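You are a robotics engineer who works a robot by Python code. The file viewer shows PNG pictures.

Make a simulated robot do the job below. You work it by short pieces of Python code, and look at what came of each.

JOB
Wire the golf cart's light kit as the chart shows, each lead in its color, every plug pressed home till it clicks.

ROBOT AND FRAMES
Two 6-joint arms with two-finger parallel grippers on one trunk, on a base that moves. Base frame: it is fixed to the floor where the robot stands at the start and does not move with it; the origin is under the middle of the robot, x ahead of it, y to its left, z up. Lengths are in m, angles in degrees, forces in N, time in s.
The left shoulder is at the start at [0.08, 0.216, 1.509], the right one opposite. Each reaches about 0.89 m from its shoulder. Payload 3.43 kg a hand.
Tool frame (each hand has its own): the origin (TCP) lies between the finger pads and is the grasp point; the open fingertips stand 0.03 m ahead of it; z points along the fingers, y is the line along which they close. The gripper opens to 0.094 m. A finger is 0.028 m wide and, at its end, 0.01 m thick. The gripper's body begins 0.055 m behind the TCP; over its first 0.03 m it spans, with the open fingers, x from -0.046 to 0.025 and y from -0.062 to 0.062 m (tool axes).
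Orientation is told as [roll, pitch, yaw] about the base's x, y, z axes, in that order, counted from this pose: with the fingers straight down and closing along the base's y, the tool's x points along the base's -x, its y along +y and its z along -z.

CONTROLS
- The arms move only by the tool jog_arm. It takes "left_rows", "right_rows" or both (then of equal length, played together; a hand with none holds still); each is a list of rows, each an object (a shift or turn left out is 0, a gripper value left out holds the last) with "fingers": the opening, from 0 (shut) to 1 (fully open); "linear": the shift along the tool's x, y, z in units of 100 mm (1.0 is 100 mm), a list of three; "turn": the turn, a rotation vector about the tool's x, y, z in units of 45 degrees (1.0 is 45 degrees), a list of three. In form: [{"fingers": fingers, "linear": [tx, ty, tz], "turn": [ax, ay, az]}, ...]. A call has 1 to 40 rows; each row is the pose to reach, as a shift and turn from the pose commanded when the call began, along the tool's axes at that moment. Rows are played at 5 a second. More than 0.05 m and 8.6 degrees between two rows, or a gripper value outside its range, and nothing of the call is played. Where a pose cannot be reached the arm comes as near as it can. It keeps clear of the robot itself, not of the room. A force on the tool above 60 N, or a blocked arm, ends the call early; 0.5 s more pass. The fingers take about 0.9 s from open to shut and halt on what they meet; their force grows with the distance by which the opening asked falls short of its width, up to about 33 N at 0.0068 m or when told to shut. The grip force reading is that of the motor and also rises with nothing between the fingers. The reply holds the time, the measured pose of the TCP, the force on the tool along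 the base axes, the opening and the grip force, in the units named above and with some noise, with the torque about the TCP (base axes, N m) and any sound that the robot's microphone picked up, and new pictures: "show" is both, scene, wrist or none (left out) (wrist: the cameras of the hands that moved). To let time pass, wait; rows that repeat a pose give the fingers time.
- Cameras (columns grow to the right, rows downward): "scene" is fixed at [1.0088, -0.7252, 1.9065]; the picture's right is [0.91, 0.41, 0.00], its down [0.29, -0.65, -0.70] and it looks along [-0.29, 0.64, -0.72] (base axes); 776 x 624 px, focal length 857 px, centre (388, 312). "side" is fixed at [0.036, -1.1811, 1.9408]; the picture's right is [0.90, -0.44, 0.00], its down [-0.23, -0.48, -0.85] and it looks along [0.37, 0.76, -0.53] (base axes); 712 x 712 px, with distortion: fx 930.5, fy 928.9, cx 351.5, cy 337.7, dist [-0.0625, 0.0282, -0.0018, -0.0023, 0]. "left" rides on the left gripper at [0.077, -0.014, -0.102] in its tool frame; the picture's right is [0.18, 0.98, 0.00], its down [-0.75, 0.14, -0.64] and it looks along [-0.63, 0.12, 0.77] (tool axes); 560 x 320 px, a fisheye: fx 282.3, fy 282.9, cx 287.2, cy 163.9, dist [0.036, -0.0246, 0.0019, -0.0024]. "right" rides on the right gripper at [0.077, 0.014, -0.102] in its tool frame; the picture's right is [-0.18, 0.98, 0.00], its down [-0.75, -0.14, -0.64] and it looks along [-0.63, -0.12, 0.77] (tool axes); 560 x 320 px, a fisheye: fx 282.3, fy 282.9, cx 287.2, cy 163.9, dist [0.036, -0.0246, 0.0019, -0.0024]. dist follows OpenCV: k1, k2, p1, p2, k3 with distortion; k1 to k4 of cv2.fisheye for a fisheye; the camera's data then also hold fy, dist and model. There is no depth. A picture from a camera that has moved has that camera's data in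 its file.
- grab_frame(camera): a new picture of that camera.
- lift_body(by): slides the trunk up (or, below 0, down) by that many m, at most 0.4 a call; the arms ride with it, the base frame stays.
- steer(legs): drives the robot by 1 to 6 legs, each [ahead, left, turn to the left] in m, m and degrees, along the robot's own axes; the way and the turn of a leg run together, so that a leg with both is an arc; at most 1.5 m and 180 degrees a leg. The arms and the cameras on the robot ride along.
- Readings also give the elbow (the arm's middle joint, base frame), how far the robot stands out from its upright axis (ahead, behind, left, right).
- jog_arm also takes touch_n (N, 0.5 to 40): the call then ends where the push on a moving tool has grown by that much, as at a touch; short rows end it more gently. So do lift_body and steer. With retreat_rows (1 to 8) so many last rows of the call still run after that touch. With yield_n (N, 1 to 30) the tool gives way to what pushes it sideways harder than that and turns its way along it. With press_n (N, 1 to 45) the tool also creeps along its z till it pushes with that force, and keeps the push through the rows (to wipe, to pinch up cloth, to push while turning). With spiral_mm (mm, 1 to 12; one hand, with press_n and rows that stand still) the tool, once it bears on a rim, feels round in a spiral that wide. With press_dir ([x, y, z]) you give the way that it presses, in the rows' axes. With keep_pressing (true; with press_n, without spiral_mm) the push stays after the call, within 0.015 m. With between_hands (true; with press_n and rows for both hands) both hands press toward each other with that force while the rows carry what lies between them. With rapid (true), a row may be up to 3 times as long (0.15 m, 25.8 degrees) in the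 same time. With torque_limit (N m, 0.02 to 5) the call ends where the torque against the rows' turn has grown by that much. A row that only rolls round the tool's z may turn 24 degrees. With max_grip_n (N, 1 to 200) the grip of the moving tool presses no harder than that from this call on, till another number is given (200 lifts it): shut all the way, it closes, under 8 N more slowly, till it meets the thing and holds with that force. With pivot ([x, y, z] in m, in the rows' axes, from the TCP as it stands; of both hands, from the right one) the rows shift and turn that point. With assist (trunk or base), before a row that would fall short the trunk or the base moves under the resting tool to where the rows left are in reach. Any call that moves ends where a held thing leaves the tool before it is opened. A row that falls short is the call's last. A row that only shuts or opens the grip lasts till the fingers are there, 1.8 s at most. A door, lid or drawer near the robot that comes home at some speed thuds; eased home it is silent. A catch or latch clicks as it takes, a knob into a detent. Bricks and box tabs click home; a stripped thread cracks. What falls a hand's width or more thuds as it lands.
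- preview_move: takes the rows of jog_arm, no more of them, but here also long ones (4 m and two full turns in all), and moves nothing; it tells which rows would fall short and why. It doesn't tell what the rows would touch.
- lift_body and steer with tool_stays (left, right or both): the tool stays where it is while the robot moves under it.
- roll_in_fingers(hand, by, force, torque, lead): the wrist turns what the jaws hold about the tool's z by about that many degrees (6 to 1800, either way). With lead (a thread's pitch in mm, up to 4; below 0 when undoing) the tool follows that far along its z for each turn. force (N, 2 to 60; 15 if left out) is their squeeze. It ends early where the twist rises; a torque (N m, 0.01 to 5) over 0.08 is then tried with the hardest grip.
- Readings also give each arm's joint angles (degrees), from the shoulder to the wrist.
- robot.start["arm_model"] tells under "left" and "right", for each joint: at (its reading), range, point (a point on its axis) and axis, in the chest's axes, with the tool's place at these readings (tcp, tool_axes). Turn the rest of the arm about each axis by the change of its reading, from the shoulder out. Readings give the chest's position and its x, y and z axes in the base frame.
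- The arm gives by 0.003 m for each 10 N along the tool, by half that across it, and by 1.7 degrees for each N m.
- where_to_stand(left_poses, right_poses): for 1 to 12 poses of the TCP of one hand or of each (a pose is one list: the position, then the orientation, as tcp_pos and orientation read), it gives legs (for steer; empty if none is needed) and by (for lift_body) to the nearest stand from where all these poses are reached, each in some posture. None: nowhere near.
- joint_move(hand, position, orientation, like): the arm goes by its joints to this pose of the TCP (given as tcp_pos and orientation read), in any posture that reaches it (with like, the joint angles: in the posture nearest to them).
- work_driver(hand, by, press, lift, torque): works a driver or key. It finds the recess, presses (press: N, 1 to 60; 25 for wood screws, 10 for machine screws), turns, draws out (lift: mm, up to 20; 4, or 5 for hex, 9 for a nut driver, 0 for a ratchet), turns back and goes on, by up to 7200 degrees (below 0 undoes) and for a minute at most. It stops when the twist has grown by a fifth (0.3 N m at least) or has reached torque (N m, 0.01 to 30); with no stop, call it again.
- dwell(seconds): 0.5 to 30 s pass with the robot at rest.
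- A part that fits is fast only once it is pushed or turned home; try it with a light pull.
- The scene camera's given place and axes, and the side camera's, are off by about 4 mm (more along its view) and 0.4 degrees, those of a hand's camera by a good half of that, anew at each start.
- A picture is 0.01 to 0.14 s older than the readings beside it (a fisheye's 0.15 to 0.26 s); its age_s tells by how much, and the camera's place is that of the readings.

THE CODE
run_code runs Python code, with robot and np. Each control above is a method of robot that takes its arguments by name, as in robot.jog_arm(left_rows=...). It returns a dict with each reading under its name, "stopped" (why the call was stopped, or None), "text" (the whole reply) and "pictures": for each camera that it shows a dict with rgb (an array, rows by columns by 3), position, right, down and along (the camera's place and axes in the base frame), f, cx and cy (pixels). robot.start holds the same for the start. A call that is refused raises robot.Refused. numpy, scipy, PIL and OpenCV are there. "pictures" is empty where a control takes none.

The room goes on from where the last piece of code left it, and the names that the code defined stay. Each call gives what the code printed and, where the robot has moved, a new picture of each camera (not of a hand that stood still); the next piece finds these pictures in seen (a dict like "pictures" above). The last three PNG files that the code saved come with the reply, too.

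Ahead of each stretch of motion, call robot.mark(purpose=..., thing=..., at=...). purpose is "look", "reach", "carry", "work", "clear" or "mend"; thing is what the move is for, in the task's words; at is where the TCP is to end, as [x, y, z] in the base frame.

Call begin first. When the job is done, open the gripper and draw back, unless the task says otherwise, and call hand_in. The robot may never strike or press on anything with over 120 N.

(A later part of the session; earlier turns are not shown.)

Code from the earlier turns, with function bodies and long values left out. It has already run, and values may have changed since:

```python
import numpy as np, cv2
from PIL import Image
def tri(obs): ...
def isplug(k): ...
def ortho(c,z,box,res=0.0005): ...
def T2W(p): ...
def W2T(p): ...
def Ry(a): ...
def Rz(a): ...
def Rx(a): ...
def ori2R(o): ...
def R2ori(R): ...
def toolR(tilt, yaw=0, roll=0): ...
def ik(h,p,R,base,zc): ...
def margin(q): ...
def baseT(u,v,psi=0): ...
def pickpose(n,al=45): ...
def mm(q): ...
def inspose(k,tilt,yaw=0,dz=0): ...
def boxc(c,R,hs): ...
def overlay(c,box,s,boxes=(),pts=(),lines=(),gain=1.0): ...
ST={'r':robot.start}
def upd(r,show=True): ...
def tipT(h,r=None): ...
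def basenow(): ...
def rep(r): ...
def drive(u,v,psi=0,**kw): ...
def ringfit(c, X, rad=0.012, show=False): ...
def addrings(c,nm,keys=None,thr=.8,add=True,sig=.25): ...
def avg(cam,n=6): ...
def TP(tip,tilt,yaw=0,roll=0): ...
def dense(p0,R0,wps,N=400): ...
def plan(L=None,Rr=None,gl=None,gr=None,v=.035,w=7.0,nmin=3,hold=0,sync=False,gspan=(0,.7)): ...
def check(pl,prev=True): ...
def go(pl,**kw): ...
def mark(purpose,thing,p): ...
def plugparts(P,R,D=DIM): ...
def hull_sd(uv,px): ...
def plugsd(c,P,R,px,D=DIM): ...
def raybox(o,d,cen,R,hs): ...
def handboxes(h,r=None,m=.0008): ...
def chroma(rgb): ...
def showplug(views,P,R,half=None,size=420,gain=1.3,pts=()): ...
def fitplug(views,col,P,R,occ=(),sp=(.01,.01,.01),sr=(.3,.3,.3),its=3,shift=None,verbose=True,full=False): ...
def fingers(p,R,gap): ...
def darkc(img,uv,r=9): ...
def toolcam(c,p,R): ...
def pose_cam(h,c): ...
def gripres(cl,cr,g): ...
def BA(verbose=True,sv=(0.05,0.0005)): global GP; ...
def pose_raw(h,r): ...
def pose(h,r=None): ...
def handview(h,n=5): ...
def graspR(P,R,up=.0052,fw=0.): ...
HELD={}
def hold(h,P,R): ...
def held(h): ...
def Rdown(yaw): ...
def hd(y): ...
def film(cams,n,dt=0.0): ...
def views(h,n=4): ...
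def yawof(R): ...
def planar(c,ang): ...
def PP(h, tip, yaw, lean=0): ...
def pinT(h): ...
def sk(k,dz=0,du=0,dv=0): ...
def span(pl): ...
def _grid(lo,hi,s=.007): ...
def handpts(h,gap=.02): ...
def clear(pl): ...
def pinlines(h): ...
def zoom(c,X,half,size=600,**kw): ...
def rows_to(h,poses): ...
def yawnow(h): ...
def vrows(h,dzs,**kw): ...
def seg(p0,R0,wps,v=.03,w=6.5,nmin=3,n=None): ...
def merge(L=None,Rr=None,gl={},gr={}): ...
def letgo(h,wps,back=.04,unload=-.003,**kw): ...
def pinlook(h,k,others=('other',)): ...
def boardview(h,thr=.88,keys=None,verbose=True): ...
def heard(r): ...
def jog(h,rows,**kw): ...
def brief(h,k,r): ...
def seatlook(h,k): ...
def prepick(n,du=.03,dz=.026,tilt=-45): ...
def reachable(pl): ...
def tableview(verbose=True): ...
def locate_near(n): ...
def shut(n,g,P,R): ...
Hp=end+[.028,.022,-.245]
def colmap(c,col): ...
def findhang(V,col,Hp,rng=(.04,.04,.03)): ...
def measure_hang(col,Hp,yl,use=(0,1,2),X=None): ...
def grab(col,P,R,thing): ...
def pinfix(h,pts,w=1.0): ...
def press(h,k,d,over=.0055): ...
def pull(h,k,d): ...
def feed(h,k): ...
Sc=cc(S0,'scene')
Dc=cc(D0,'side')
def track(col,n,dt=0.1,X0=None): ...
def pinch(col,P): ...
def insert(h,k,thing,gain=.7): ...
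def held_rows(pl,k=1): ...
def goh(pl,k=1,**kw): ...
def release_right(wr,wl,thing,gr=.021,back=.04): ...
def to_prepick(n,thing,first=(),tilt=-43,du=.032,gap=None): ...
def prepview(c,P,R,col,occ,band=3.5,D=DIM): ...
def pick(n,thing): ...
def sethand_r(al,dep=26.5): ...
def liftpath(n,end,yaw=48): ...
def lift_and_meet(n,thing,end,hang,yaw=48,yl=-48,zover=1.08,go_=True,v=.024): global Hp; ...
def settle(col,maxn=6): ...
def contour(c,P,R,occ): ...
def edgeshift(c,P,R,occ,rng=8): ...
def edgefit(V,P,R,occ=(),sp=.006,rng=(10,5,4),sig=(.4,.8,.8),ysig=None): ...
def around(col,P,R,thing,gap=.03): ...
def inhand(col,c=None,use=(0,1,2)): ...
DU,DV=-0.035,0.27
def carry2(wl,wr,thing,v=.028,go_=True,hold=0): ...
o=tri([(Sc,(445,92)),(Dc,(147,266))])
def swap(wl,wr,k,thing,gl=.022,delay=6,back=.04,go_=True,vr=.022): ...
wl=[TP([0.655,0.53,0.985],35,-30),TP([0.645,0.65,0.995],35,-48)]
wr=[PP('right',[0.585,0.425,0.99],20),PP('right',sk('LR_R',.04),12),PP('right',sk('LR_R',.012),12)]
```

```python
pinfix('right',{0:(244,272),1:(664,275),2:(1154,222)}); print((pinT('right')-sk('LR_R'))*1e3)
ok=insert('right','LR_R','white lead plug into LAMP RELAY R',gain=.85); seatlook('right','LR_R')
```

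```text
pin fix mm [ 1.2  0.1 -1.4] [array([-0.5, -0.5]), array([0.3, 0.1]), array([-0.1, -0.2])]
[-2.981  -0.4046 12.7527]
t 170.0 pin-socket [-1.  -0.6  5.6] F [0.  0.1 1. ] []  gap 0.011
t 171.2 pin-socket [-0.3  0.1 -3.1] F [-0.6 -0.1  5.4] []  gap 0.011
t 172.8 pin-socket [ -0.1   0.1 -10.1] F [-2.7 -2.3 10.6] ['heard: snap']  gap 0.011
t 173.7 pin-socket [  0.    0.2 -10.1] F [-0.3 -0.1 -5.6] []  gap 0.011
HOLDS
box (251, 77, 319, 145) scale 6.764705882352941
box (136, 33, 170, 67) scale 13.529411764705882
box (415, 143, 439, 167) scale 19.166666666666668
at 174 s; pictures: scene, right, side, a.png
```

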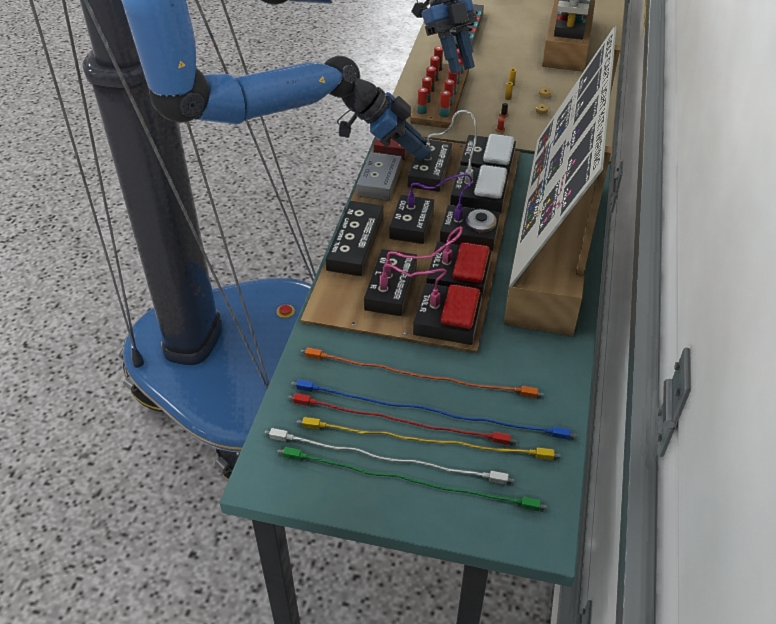

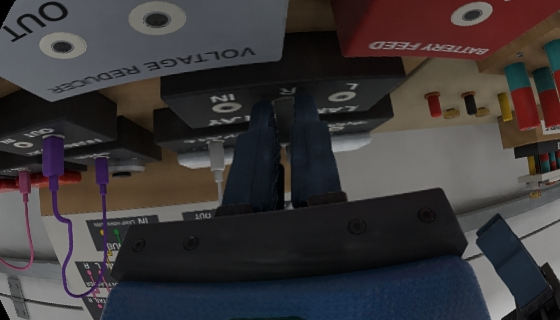

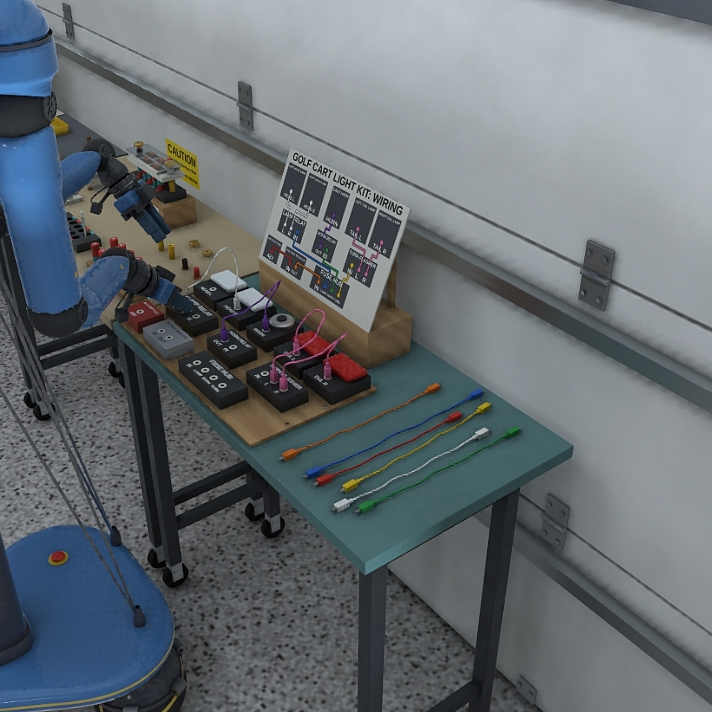

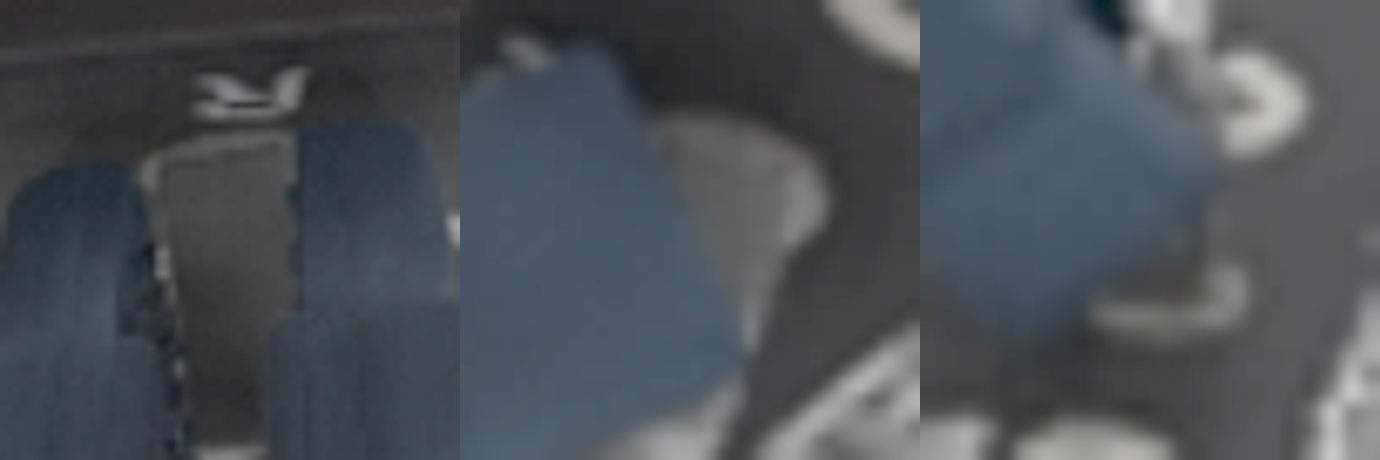

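```python
if release_right([TP([0.535,0.42,0.975],42,12),TP([0.525,0.30,0.99],32,6)],[TP([0.625,0.60,1.07],35,-48),TP([0.62,0.52,1.09],35,-48)],'white lead'):
    mark('reach','white lead',prepick('white2')[0]); r=drive(0.172,0.12)
    b,zc=basenow(); print(ik('right',*pickpose('white2'),b,zc),ik('right',*prepick('white2',.032,.022,-43),b,zc))
    to_prepick('white2','white lead',first=[TP([.58,-.11,.975],15,3)])
```

```text
left rows 13 margins [25, 24, 22, 20, 19, 18, 17, 17, 18, 18, 19, 19, 20] end [ -4.  -3.   0. 125.  23. -95. -36.]
right rows 13 margins [59, 59, 59, 58, 53, 45, 38, 32, 28, 24, 22, 20, 20] end [-23. -26.   0. 127.  -9. -70.  18.]
hand-hand mm [132, 130, 127, 125, 127, 135, 145, 154, 163, 170, 176, 183, 186]
left to table/board mm [102, 111, 126, 140, 153, 165, 174, 180, 186, 190, 192, 192, 192]
right to table/board mm [0, 0, 0, 4, 22, 43, 61, 74, 83, 88, 92, 93, 93]
t 176.8 stopped: None ["left joints allow a turn about the tool's z of: [130.0, -200.0]", "right joints allow a turn about the tool's z of: [150.0, -190.0]"] base [0.1431 0.4273] 0.1 zc 1.5089
  l tip [0.6184 0.5192 1.0912] ori [  0.3 -34.6 -47.9] F [ 0.2  0.1 -0.2] gap 0.0222 0.1 q [ -6  -3   0 125  22 -95 -35]
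  r tip [0.5241 0.3021 0.9908] ori [  0.1 -32.3   6.1] F [ 0.2 -0.5  0.2] gap 0.0211 0.0 q [-22 -27   0 127  -9 -70  18]
t 179.2 stopped: None [] base [0.1747 0.126 ] 0.4 zc 1.5095
  l tip [0.6497 0.2159 1.091 ] ori [  0.  -34.7 -48. ] F [ 0.  -0.9  0.7] gap 0.0222 0.1 q [ -6  -3   0 125  22 -95 -35]
  r tip [ 0.5569 -0.0023  0.991 ] ori [ -0.2 -32.3   6.1] F [ 0.5  0.2 -0.2] gap 0.0211 0.0 q [-22 -27   0 127  -9 -70  18]
[  15.5412   20.6868    0.       46.8151  -11.421  -111.1018  -14.9944] [  15.2068   23.5713    0.       47.8801   -9.842  -113.3642  -13.7458]
right rows 17 margins [20, 20, 20, 22, 24, 21, 17, 13, 9, 6, 3, 1, 0, 0, 0, 1, 1] end [  15.   24.    0.   48.  -10. -113.  -14.]
hand-hand mm [186, 193, 206, 224, 244, 265, 288, 311, 332, 339, 342, 345, 347, 350, 353, 355, 356]
right to table/board mm [132, 131, 129, 126, 122, 118, 114, 108, 99, 88, 77, 65, 54, 42, 32, 25, 23]
t 182.9 stopped: None ["right joints allow a turn about the tool's z of: [180.0, -150.0]"] base [0.1747 0.1256] 0.4 zc 1.5099
  l tip [0.6512 0.2143 1.0906] ori [  0.3 -34.6 -48. ] F [-0.1  0.3 -0.3] gap 0.0222 0.0 q [ -6  -3   0 125  22 -95 -35]
  r tip [ 0.549  -0.2042  0.885 ] ori [ 0.6 42.9 -1.1] F [-1.  -0.2 -0.6] gap 0.0211 0.0 q [  15   23    0   48  -10 -114  -14]
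plugs ['orange', 'blue', 'red', 'white2'] corr mm [ 1.7 -0.4 -0.5] res [ 0.4  0.1 -0.2  0.1 -0.4  0.2  0.5 -0.7]
plug [ 0.5166 -0.205   0.8573] yaw -0.2 tip [ 0.5507 -0.2047  0.8842]
at 183 s; pictures: scene, right, left, side, b.png
```

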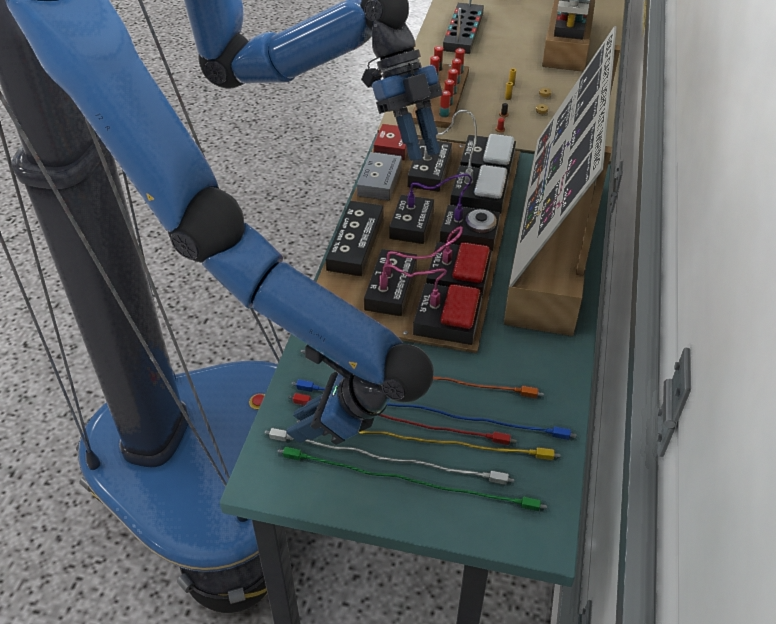

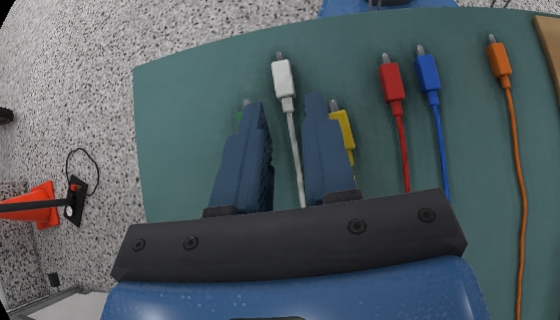

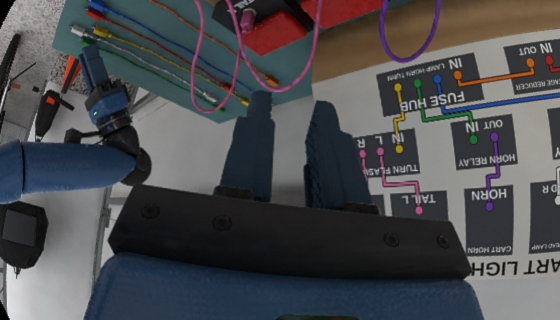

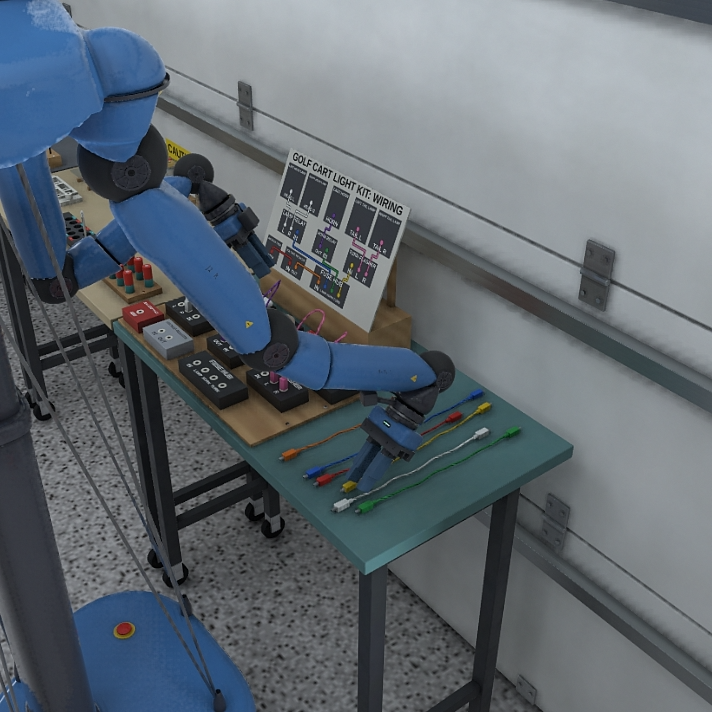

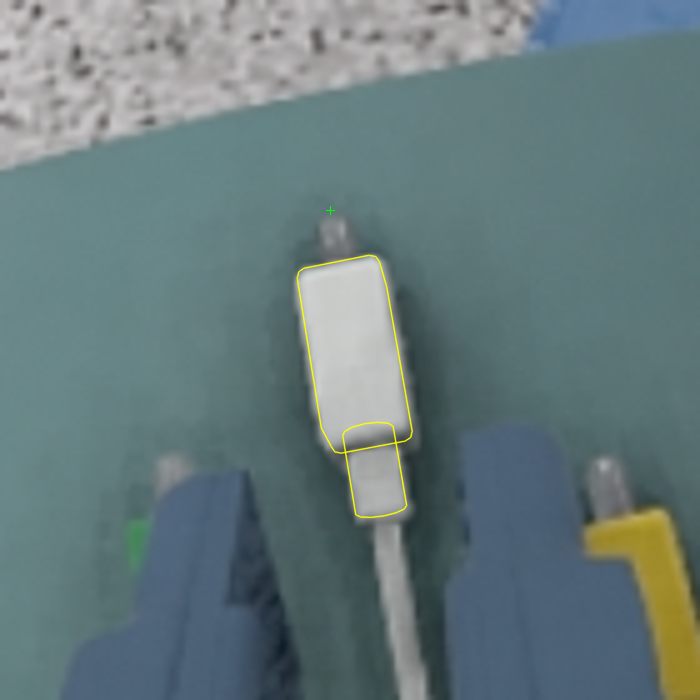

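```python
pick('white2','white lead')
```

```text
plugs ['orange', 'blue', 'red', 'white2'] corr mm [ 1.7 -0.4 -0.5] res [ 0.4  0.1 -0.2  0.1 -0.4  0.2  0.5 -0.7]
plug [ 0.5166 -0.205   0.8573] tip [ 0.5507 -0.2047  0.8842]
plugs ['orange', 'blue', 'red', 'white2'] corr mm [-0.2 -0.   0.5] res [ 0.8 -0.  -0.1  0.3 -0.8  0.1  0.6 -1.6]
left to go mm [ 2.3  0.3 -1. ] F [0.5 0.2 0.8] None
in hand right [-4.2 -0.  33.2] axis [ 0.703  -0.0082  0.7112] tip [11.3 -0.2 48.8]
gap 0.0113 33.6 F [0.9 0.7 0.1] tip [ 0.5151 -0.2051  0.8625]
at 186 s; pictures: scene, right, side, a.png
```

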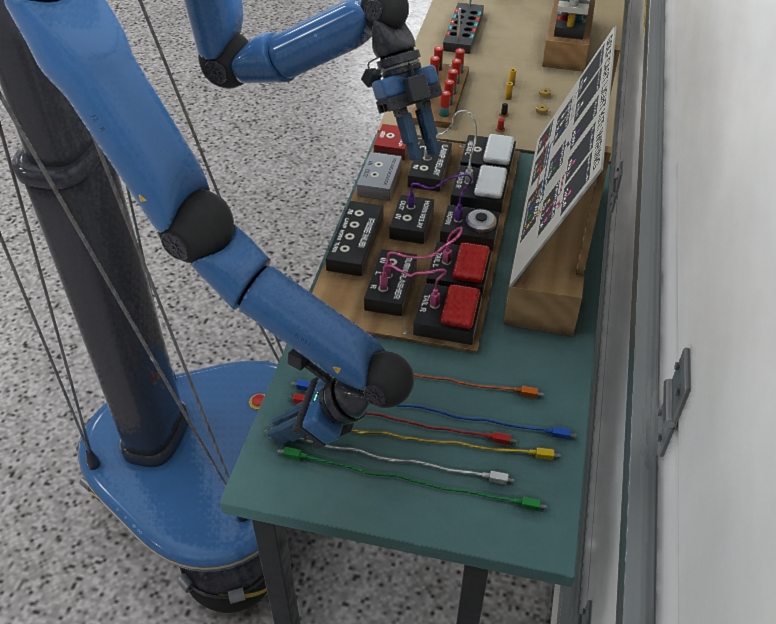

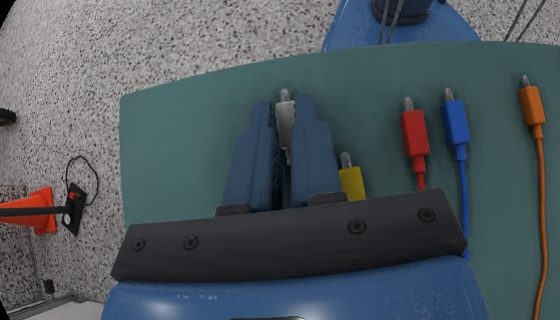

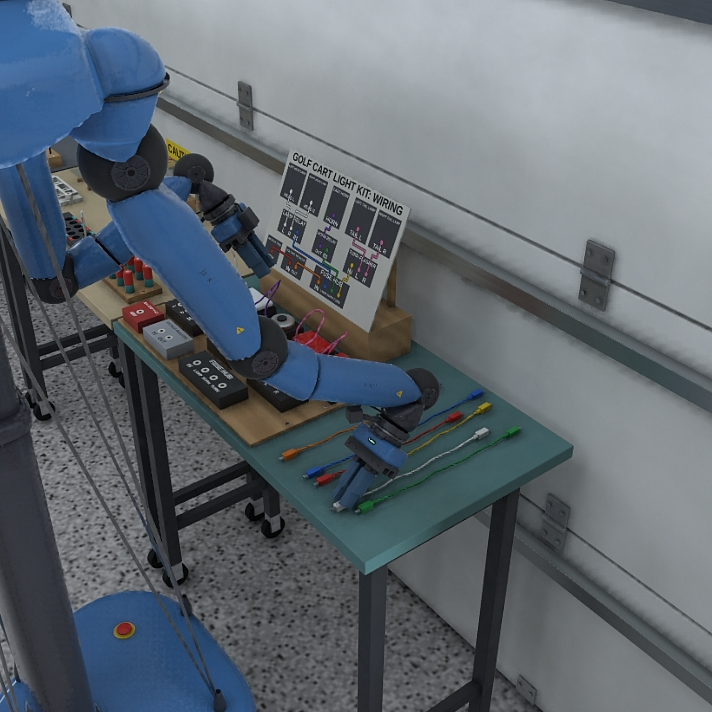

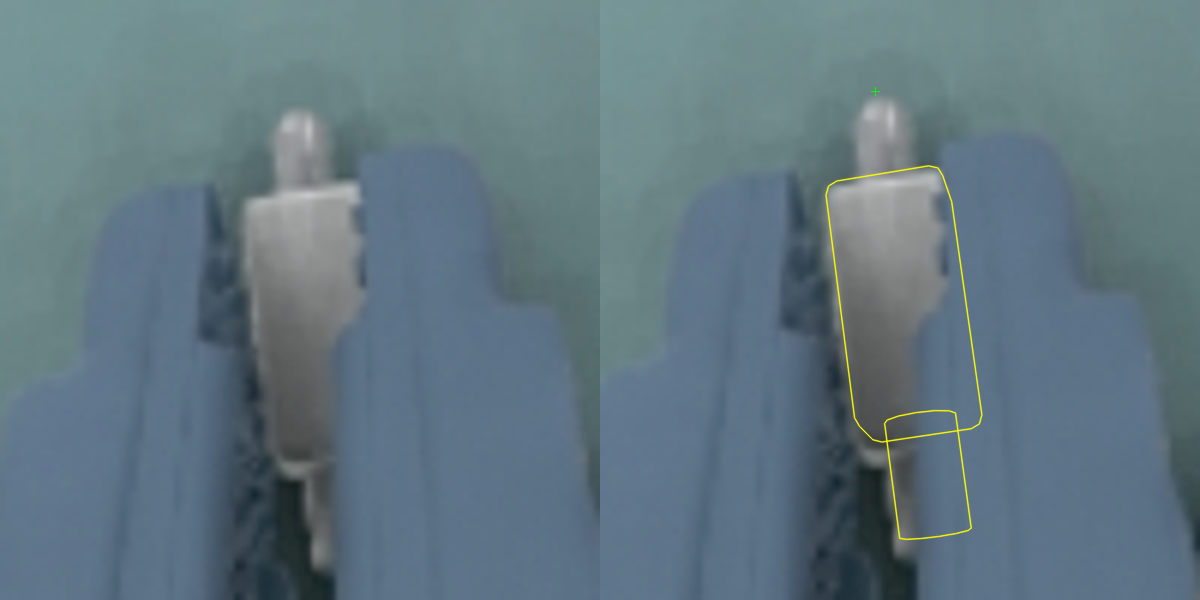

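```python
sethand_r(19.9)
if lift_and_meet('white2','white lead',[.72,-.125,1.232],.245):
    X=settle('white2'); print('expected',Hp)
    V=views('left',2); R=Rdown(-48); P=edgefit(V,X,R,handboxes('left'),rng=(14,6,5)); print(W2T(P))
    Image.fromarray(showplug(V,P,R,gain=1)).save('a.png')
```

```text
left rows 31 margins [20, 20, 20, 20, 20, 20, 20, 20, 20, 20, 20, 20, 20, 20, 20, 20, 20, 20, 21, 23, 24, 26, 28, 30, 32, 35, 39, 43, 48, 51, 52] end [-40.  19.   0.  78.   6. -62. -10.]
right rows 31 margins [3, 3, 2, 1, 1, 2, 3, 4, 6, 7, 9, 10, 11, 11, 11, 11, 11, 10, 9, 7, 4, 3, 2, 1, 1, 1, 1, 1, 1, 1, 1] end [  25.   19.    0.  121.   47. -114.  -42.]
hand-hand mm [362, 360, 358, 355, 351, 348, 345, 343, 342, 341, 341, 341, 341, 343, 346, 351, 358, 358, 345, 323, 299, 270, 234, 196, 162, 136, 124, 121, 120, 121, 122]
left to table/board mm [193, 193, 193, 193, 193, 193, 193, 193, 193, 193, 193, 193, 193, 193, 193, 193, 193, 193, 193, 192, 191, 189, 187, 183, 179, 181, 189, 168, 146, 132, 127]
right to table/board mm [2, 5, 11, 20, 29, 40, 52, 65, 79, 95, 112, 131, 151, 170, 191, 211, 233, 255, 278, 301, 322, 341, 352, 357, 359, 360, 360, 360, 360, 360, 360]
t 193.2 stopped: None ["left joints allow a turn about the tool's z of: [160.0, -180.0]", "right joints allow a turn about the tool's z of: [210.0, -130.0]"] base [0.1748 0.1256] 0.4 zc 1.5099
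  l tip [ 0.7072 -0.0572  0.9867] ori [ -0.  -35.  -47.9] F [0.5 0.2 0.1] gap 0.0502 0.0 q [-40  19   0  78   5 -62  -9]
  r tip [ 0.7185 -0.122   1.2314] ori [  0.  -44.8  47.9] F [-0.1 -0.3 -0.2] gap 0.0113 33.4 q [  24   19    0  121   47 -114  -42]
[ 0.746 -0.106  0.979] 3.4
[ 0.762 -0.094  1.001] 2.3
[ 0.72  -0.1    0.987] 4.1
[ 0.762 -0.102  0.987] 2.7
[ 0.73  -0.09   0.995] 2.9
[ 0.752 -0.09   0.993] 2.5
expected [ 0.746 -0.098  0.987]
  edge [ 5.9 -7.2] 0.61 104;  edge [0.  2.5] 0.8 39;  edge [-0.4  2.7] 0.83 32; res [-0.6 -0.5  1.8 -1.2  0.  -1.3  1.   0.6 -0.1]
[ 0.754 -0.087  0.987]
at 198 s; pictures: scene, right, left, side, a.png
```

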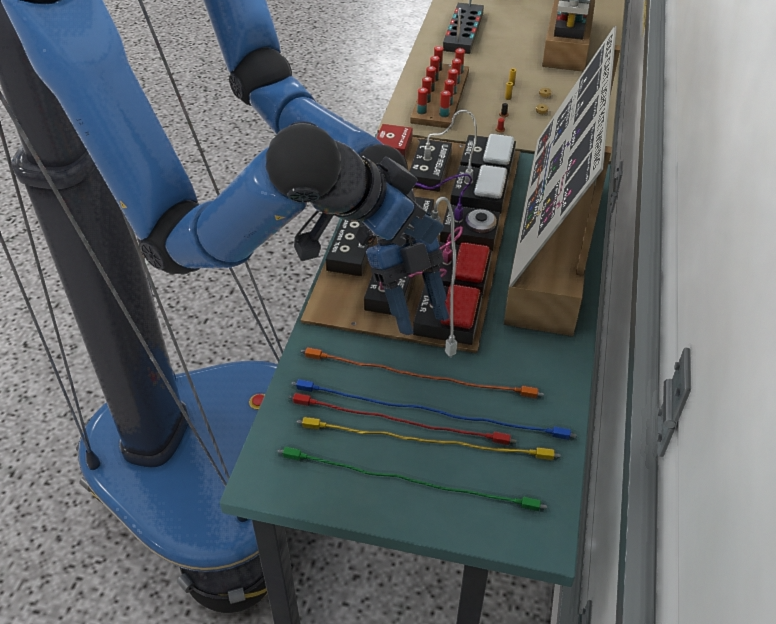

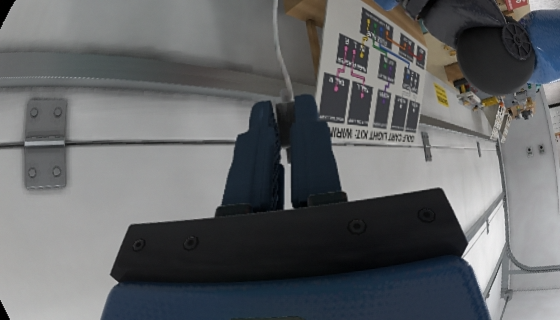

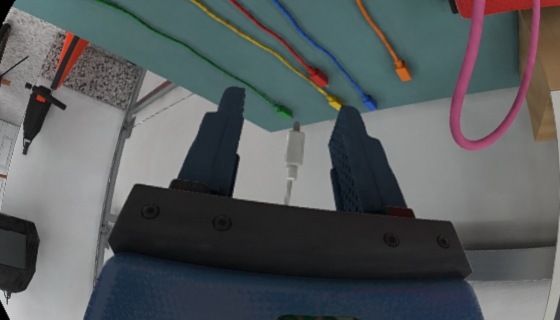

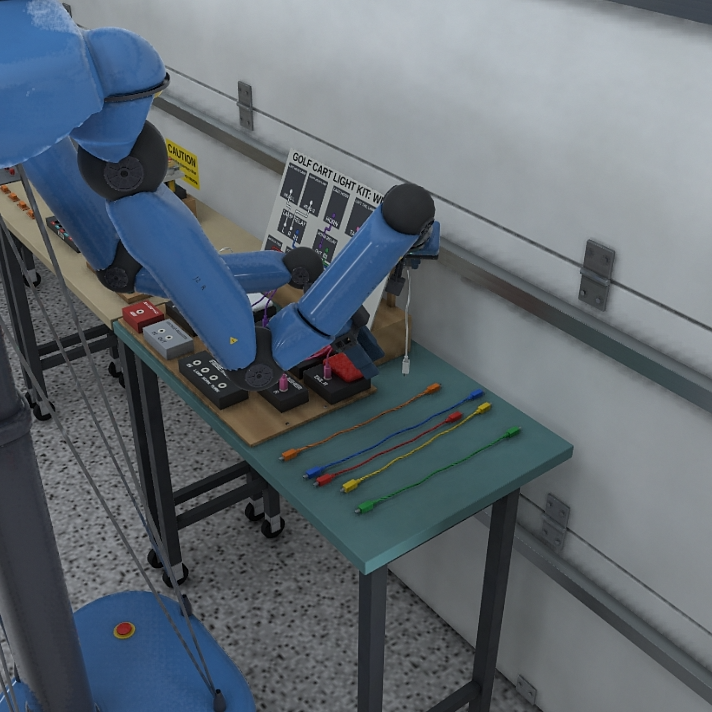

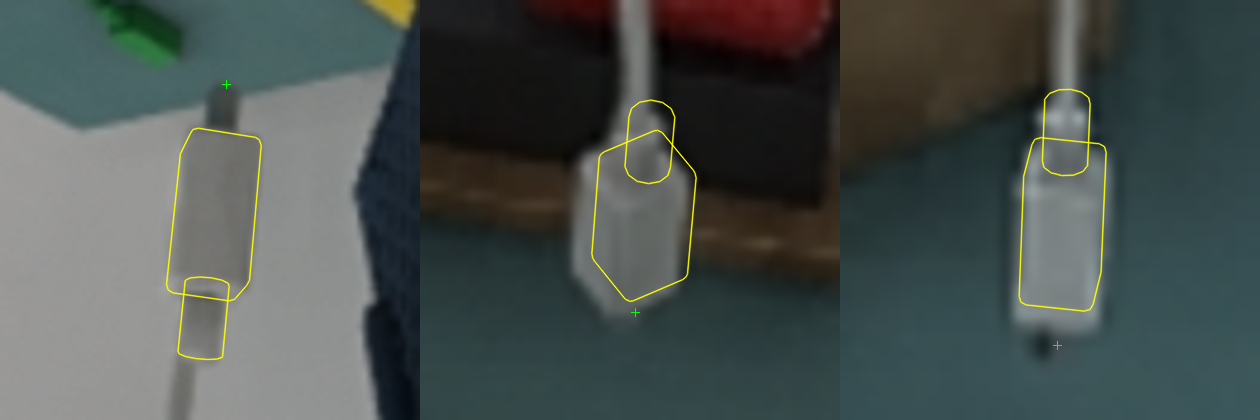

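```python
X=settle('white2',8)
V=views('left',2); R=Rdown(-48); P=edgefit(V,X,R,handboxes('left'),rng=(14,6,5)); print(W2T(P))
Image.fromarray(showplug(V,P,R,gain=1)).save('a.png')
```

```text
[ 0.746 -0.094  0.989] 3.2
[ 0.746 -0.094  0.989] 3.2
  edge [ 8.4 -1.4] 0.6 104;  edge [3.  0.4] 0.8 39;  edge [ 0.7 -0.2] 0.83 32; res [-0.4 -0.3  1.  -0.7  0.1 -0.6  0.4  1.   0.1]
[ 0.7509 -0.0904  0.9867]
at 199 s; pictures: a.png
```

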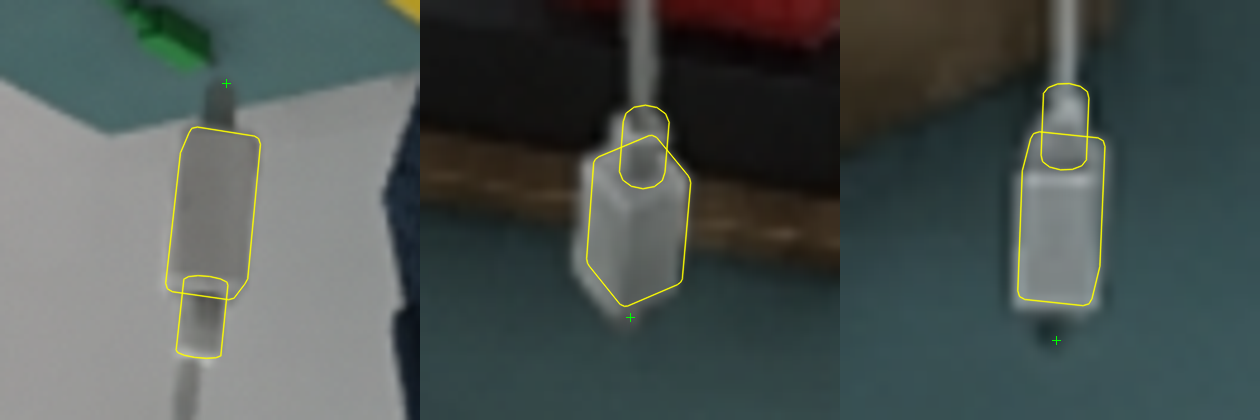

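```python
P,R=around('white2',T2W([.747,-.094,.9867]),Rdown(-48),'white lead')
```

```text
edge [3.  0.8] 0.66 140;  edge [0.9 0.1] 0.65 27; res [-0.1 -0.1  0.4 -0.3  0.   0.3  0.1]
t 201.0 in tool [ 2.3  0.2 29.5] moved [ 1.7  0.7 -0.1] yaw -0.0
at 201 s; pictures: scene, left, side, b.png
```

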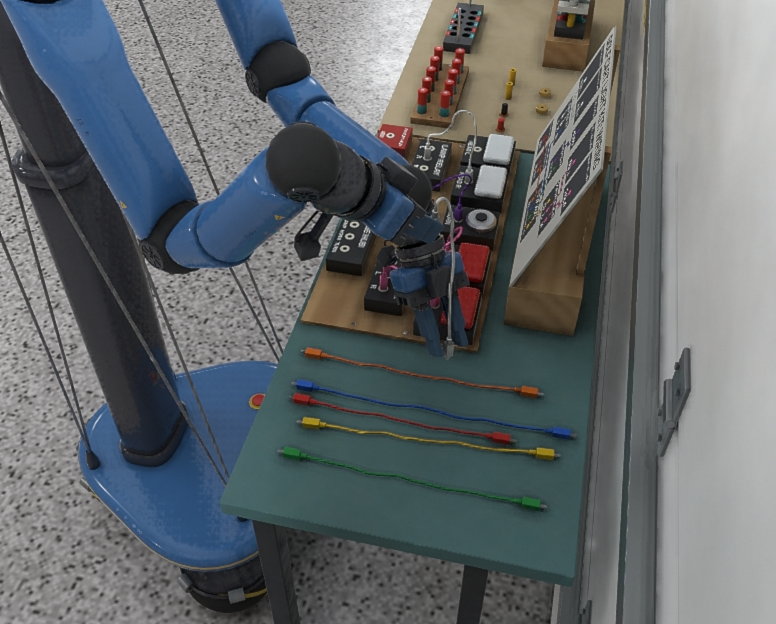

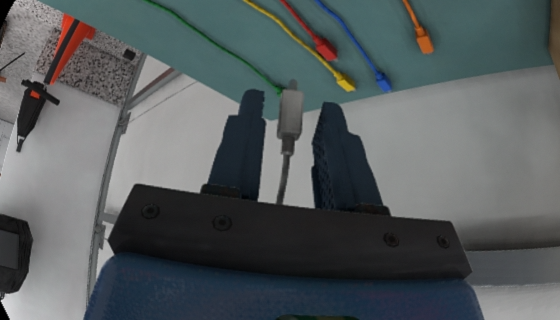

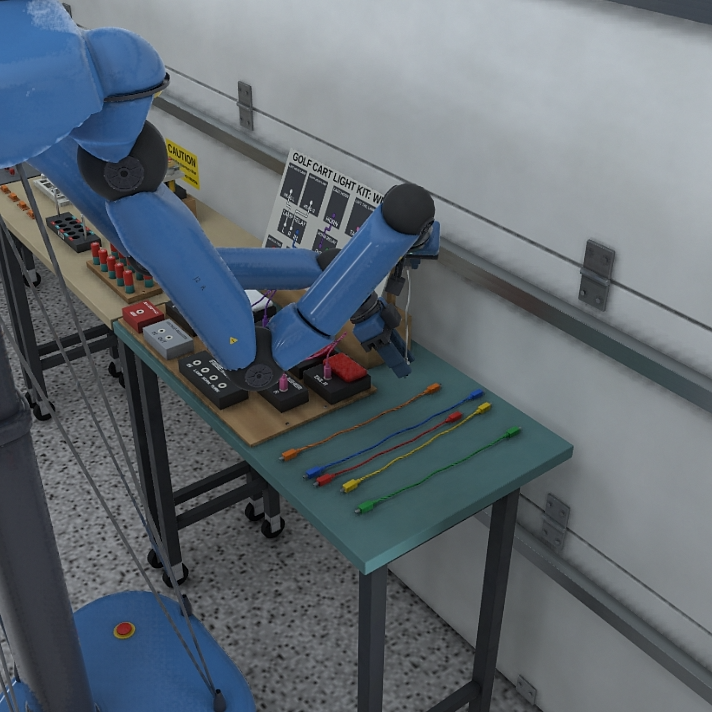

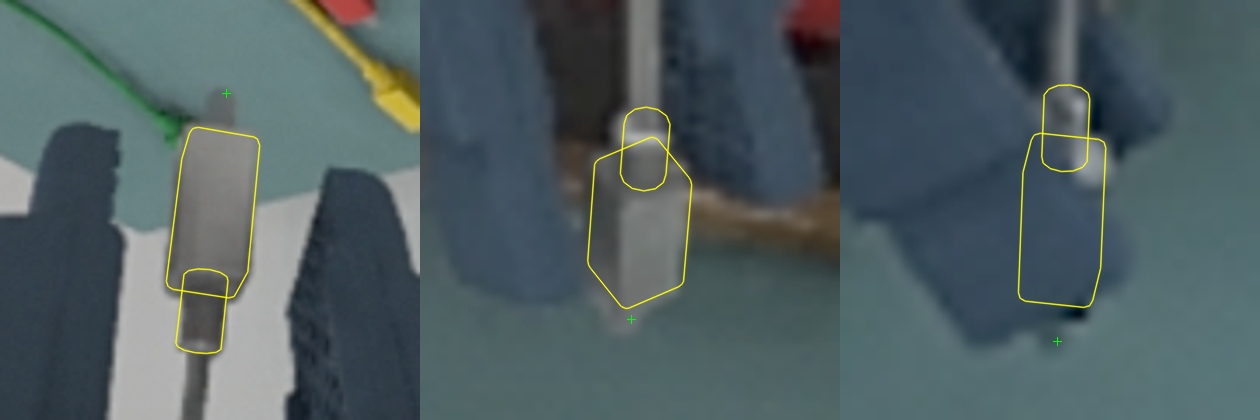

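```python
pinch('white2',P); Image.open('a.png').save('c.png')
DU,DV=-0.035,0.355
wl=[PP('left',[0.745,-0.05,1.04],-44),PP('left',[0.695-DU,0.54-DV,1.08],-32)]
wr=[PP('right',[0.705,-0.115,1.20],42),PP('right',[0.605-DU,0.395-DV,1.13],33)]
if abs(ST['r']['left_finger_gap']-.0113)<.0008 and carry2(wl,wr,'white lead'):
    mark('carry','white lead to HEAD L',PP('left',sk('HEADL',.18),-32)[0]); r=drive(0.175+DU,0.126+DV)
    wl=[PP('left',sk('HEADL',.06),-32),PP('left',sk('HEADL',.013),-32)]
    wr=[PP('right',[0.57,0.42,1.02],30)]
    if carry2(wl,wr,'white lead to HEAD L',v=.025,hold=1): vs=pinlook('left','HEADL')
```

```text
shift [1.  0.1 1. ] gap 0.0111 32.6
  edge [ 3. -1.] 0.61 40;  edge [-1.2  0.1] 0.63 18; res [-1.5 -0.3  0.9 -1.1 -0.   2.5 -1. ]
in hand left [ 2.6  1.  27.3] axis [ 0.5779 -0.      0.8161] tip [15.3  1.  45.3]
left rows 16 margins [39, 43, 48, 47, 43, 39, 37, 35, 33, 31, 30, 29, 28, 27, 26, 26] end [-14.   8.   0. 114.  11. -88. -16.]
right rows 16 margins [1, 2, 3, 5, 7, 9, 11, 10, 9, 8, 7, 7, 7, 7, 7, 8] end [ -8. -10.   0. 139.  17. -87. -19.]
span [0.245 0.231 0.208 0.182 0.163 0.154 0.149 0.147 0.147 0.15  0.154 0.16  0.166 0.172 0.176 0.178]
hand-hand mm [82, 71, 59, 47, 37, 36, 37, 43, 51, 59, 68, 78, 89, 98, 103, 105]
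left to table/board mm [116, 129, 149, 171, 188, 199, 191, 168, 159, 143, 124, 127, 129, 131, 132, 132]
right to table/board mm [358, 356, 350, 341, 334, 327, 321, 315, 309, 303, 298, 292, 270, 255, 241, 240]
t 205.5 stopped: None ["left joints allow a turn about the tool's z of: [150.0, -180.0]", "right joints allow a turn about the tool's z of: [190.0, -150.0]"] base [0.1748 0.1256] 0.4 zc 1.5099
  l tip [0.7301 0.1843 1.1011] ori [ -0.3 -35.4 -31.8] F [ 0.9 -0.2 -0.1] gap 0.0111 32.8 q [-14   8   0 115  11 -88 -16]
  r tip [0.6366 0.0368 1.15  ] ori [  0.1 -45.1  33.2] F [ 0.5 -0.3  0. ] gap 0.0114 33.0 q [ -8 -10   0 139  18 -87 -19]
t 208.0 stopped: None [] base [0.1405 0.4873] 0.1 zc 1.5099
  l tip [0.6968 0.5424 1.1015] ori [ -0.5 -35.5 -32.1] F [ 0.4  0.7 -0.7] gap 0.0111 33.2 q [-14   8   0 115  11 -88 -16]
  r tip [0.6011 0.3942 1.1505] ori [ -0.6 -44.9  33.2] F [-0.6  0.8 -1. ] gap 0.0114 32.8 q [ -8 -10   0 139  17 -87 -20]
left rows 10 margins [27, 31, 34, 38, 42, 46, 50, 53, 57, 58] end [-14.   4.   0.  86.  12. -57. -21.]
right rows 10 margins [8, 9, 10, 11, 12, 14, 15, 17, 18, 19] end [-17. -23.   0. 128.  10. -61. -14.]
span [0.179 0.181 0.184 0.187 0.191 0.196 0.201 0.206 0.21  0.212]
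hand-hand mm [106, 104, 102, 102, 102, 101, 101, 101, 101, 101]
left to table/board mm [166, 157, 145, 123, 102, 80, 58, 37, 19, 13]
right to table/board mm [237, 226, 212, 199, 185, 172, 159, 145, 134, 131]
t 210.6 stopped: None ["left joints allow a turn about the tool's z of: [150.0, -190.0]", "right joints allow a turn about the tool's z of: [180.0, -150.0]"] base [0.1386 0.4852] -0.0 zc 1.5092
  l tip [0.7018 0.5359 0.9233] ori [  0.2 -35.3 -32.2] F [-0.7  0.7 -0.2] gap 0.0111 33.2 q [-14   4   0  87  12 -57 -22]
  r tip [0.566  0.4159 1.0396] ori [  0.2 -45.2  29.8] F [ 1.   0.1 -1.1] gap 0.0114 32.7 q [-18 -23   0 127  10 -60 -14]
left rings ['HEADL'] corr deg [-0.01  0.02  0.01] mm [-0.3 -0.4 -0.2] res [-0. -0.]
right rings [] corr deg [0. 0. 0.] mm [0. 0. 0.] res []
pin - socket [-0.7 -2.5 12.5]
at 211 s; pictures: scene, right, left, side, c.png, a.png
```

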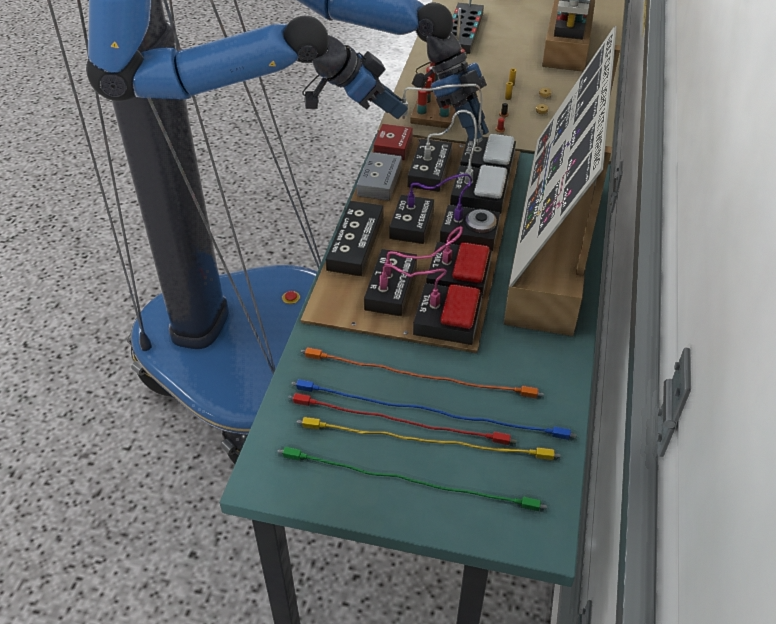

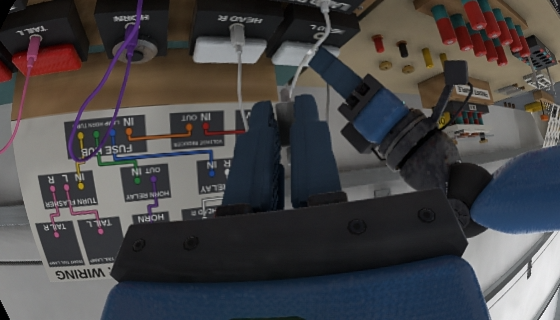

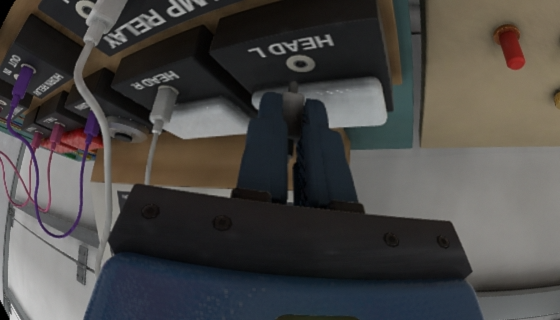

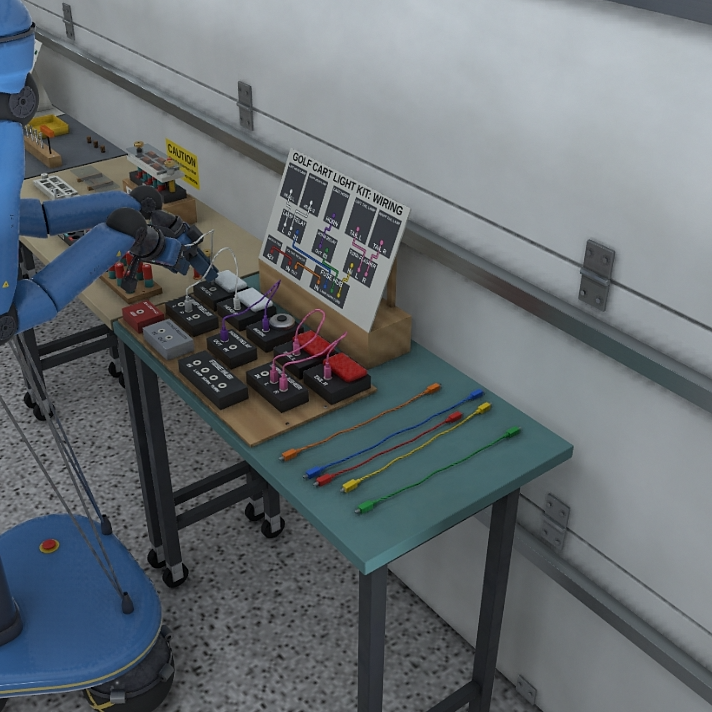

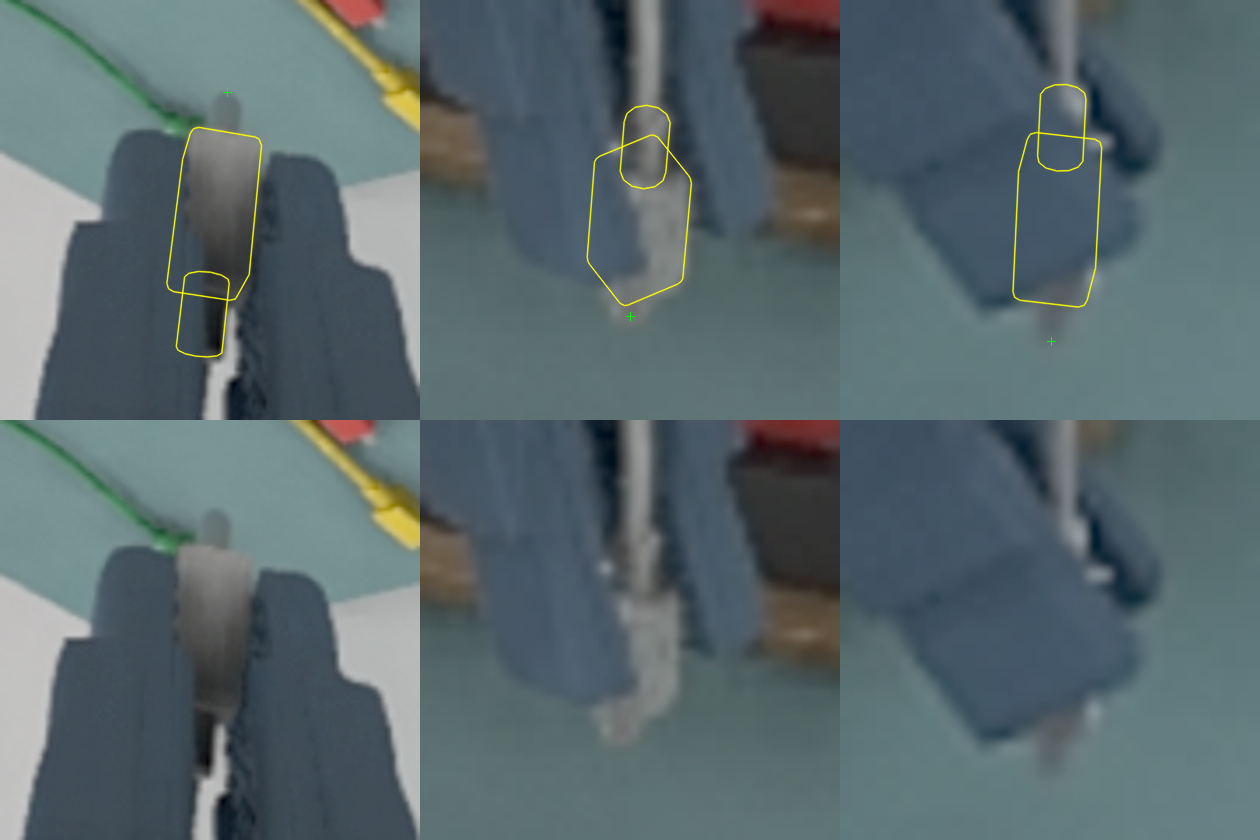

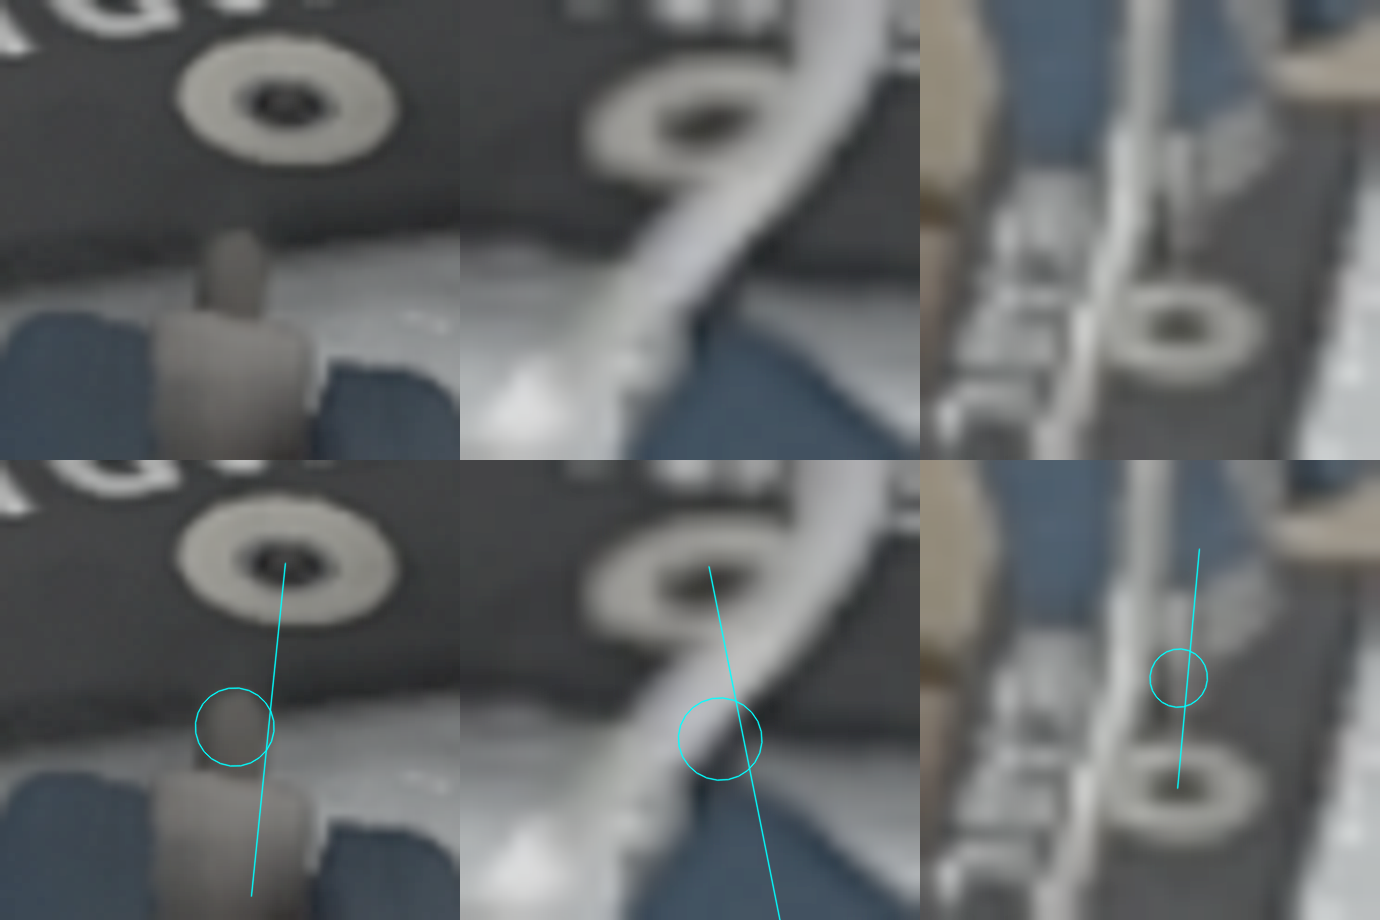

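```python
ok=insert('left','HEADL','white lead plug into HEAD L',gain=.85)
print(ok)
seatlook('left','HEADL')
```

```text
t 211.4 pin-socket [ 1.2 -0.6  5. ] F [-0.7 -0.3 -0.6] []  gap 0.0111
t 212.9 pin-socket [-0.3  0.5 -4.3] F [-0.3  1.3  4.8] []  gap 0.0111
t 214.3 pin-socket [ 0.3  1.1 -9. ] F [-1.9 -0.2  8.9] ['heard: snap']  gap 0.0111
t 215.2 pin-socket [-0.2  0.9 -9.4] F [ 0.4  0.2 -4.1] []  gap 0.0111
HOLDS
True
box (253, 68, 325, 140) scale 6.388888888888889
box (306, 24, 334, 52) scale 16.428571428571427
box (465, 134, 489, 158) scale 19.166666666666668
at 215 s; pictures: scene, left, side, a.png
```

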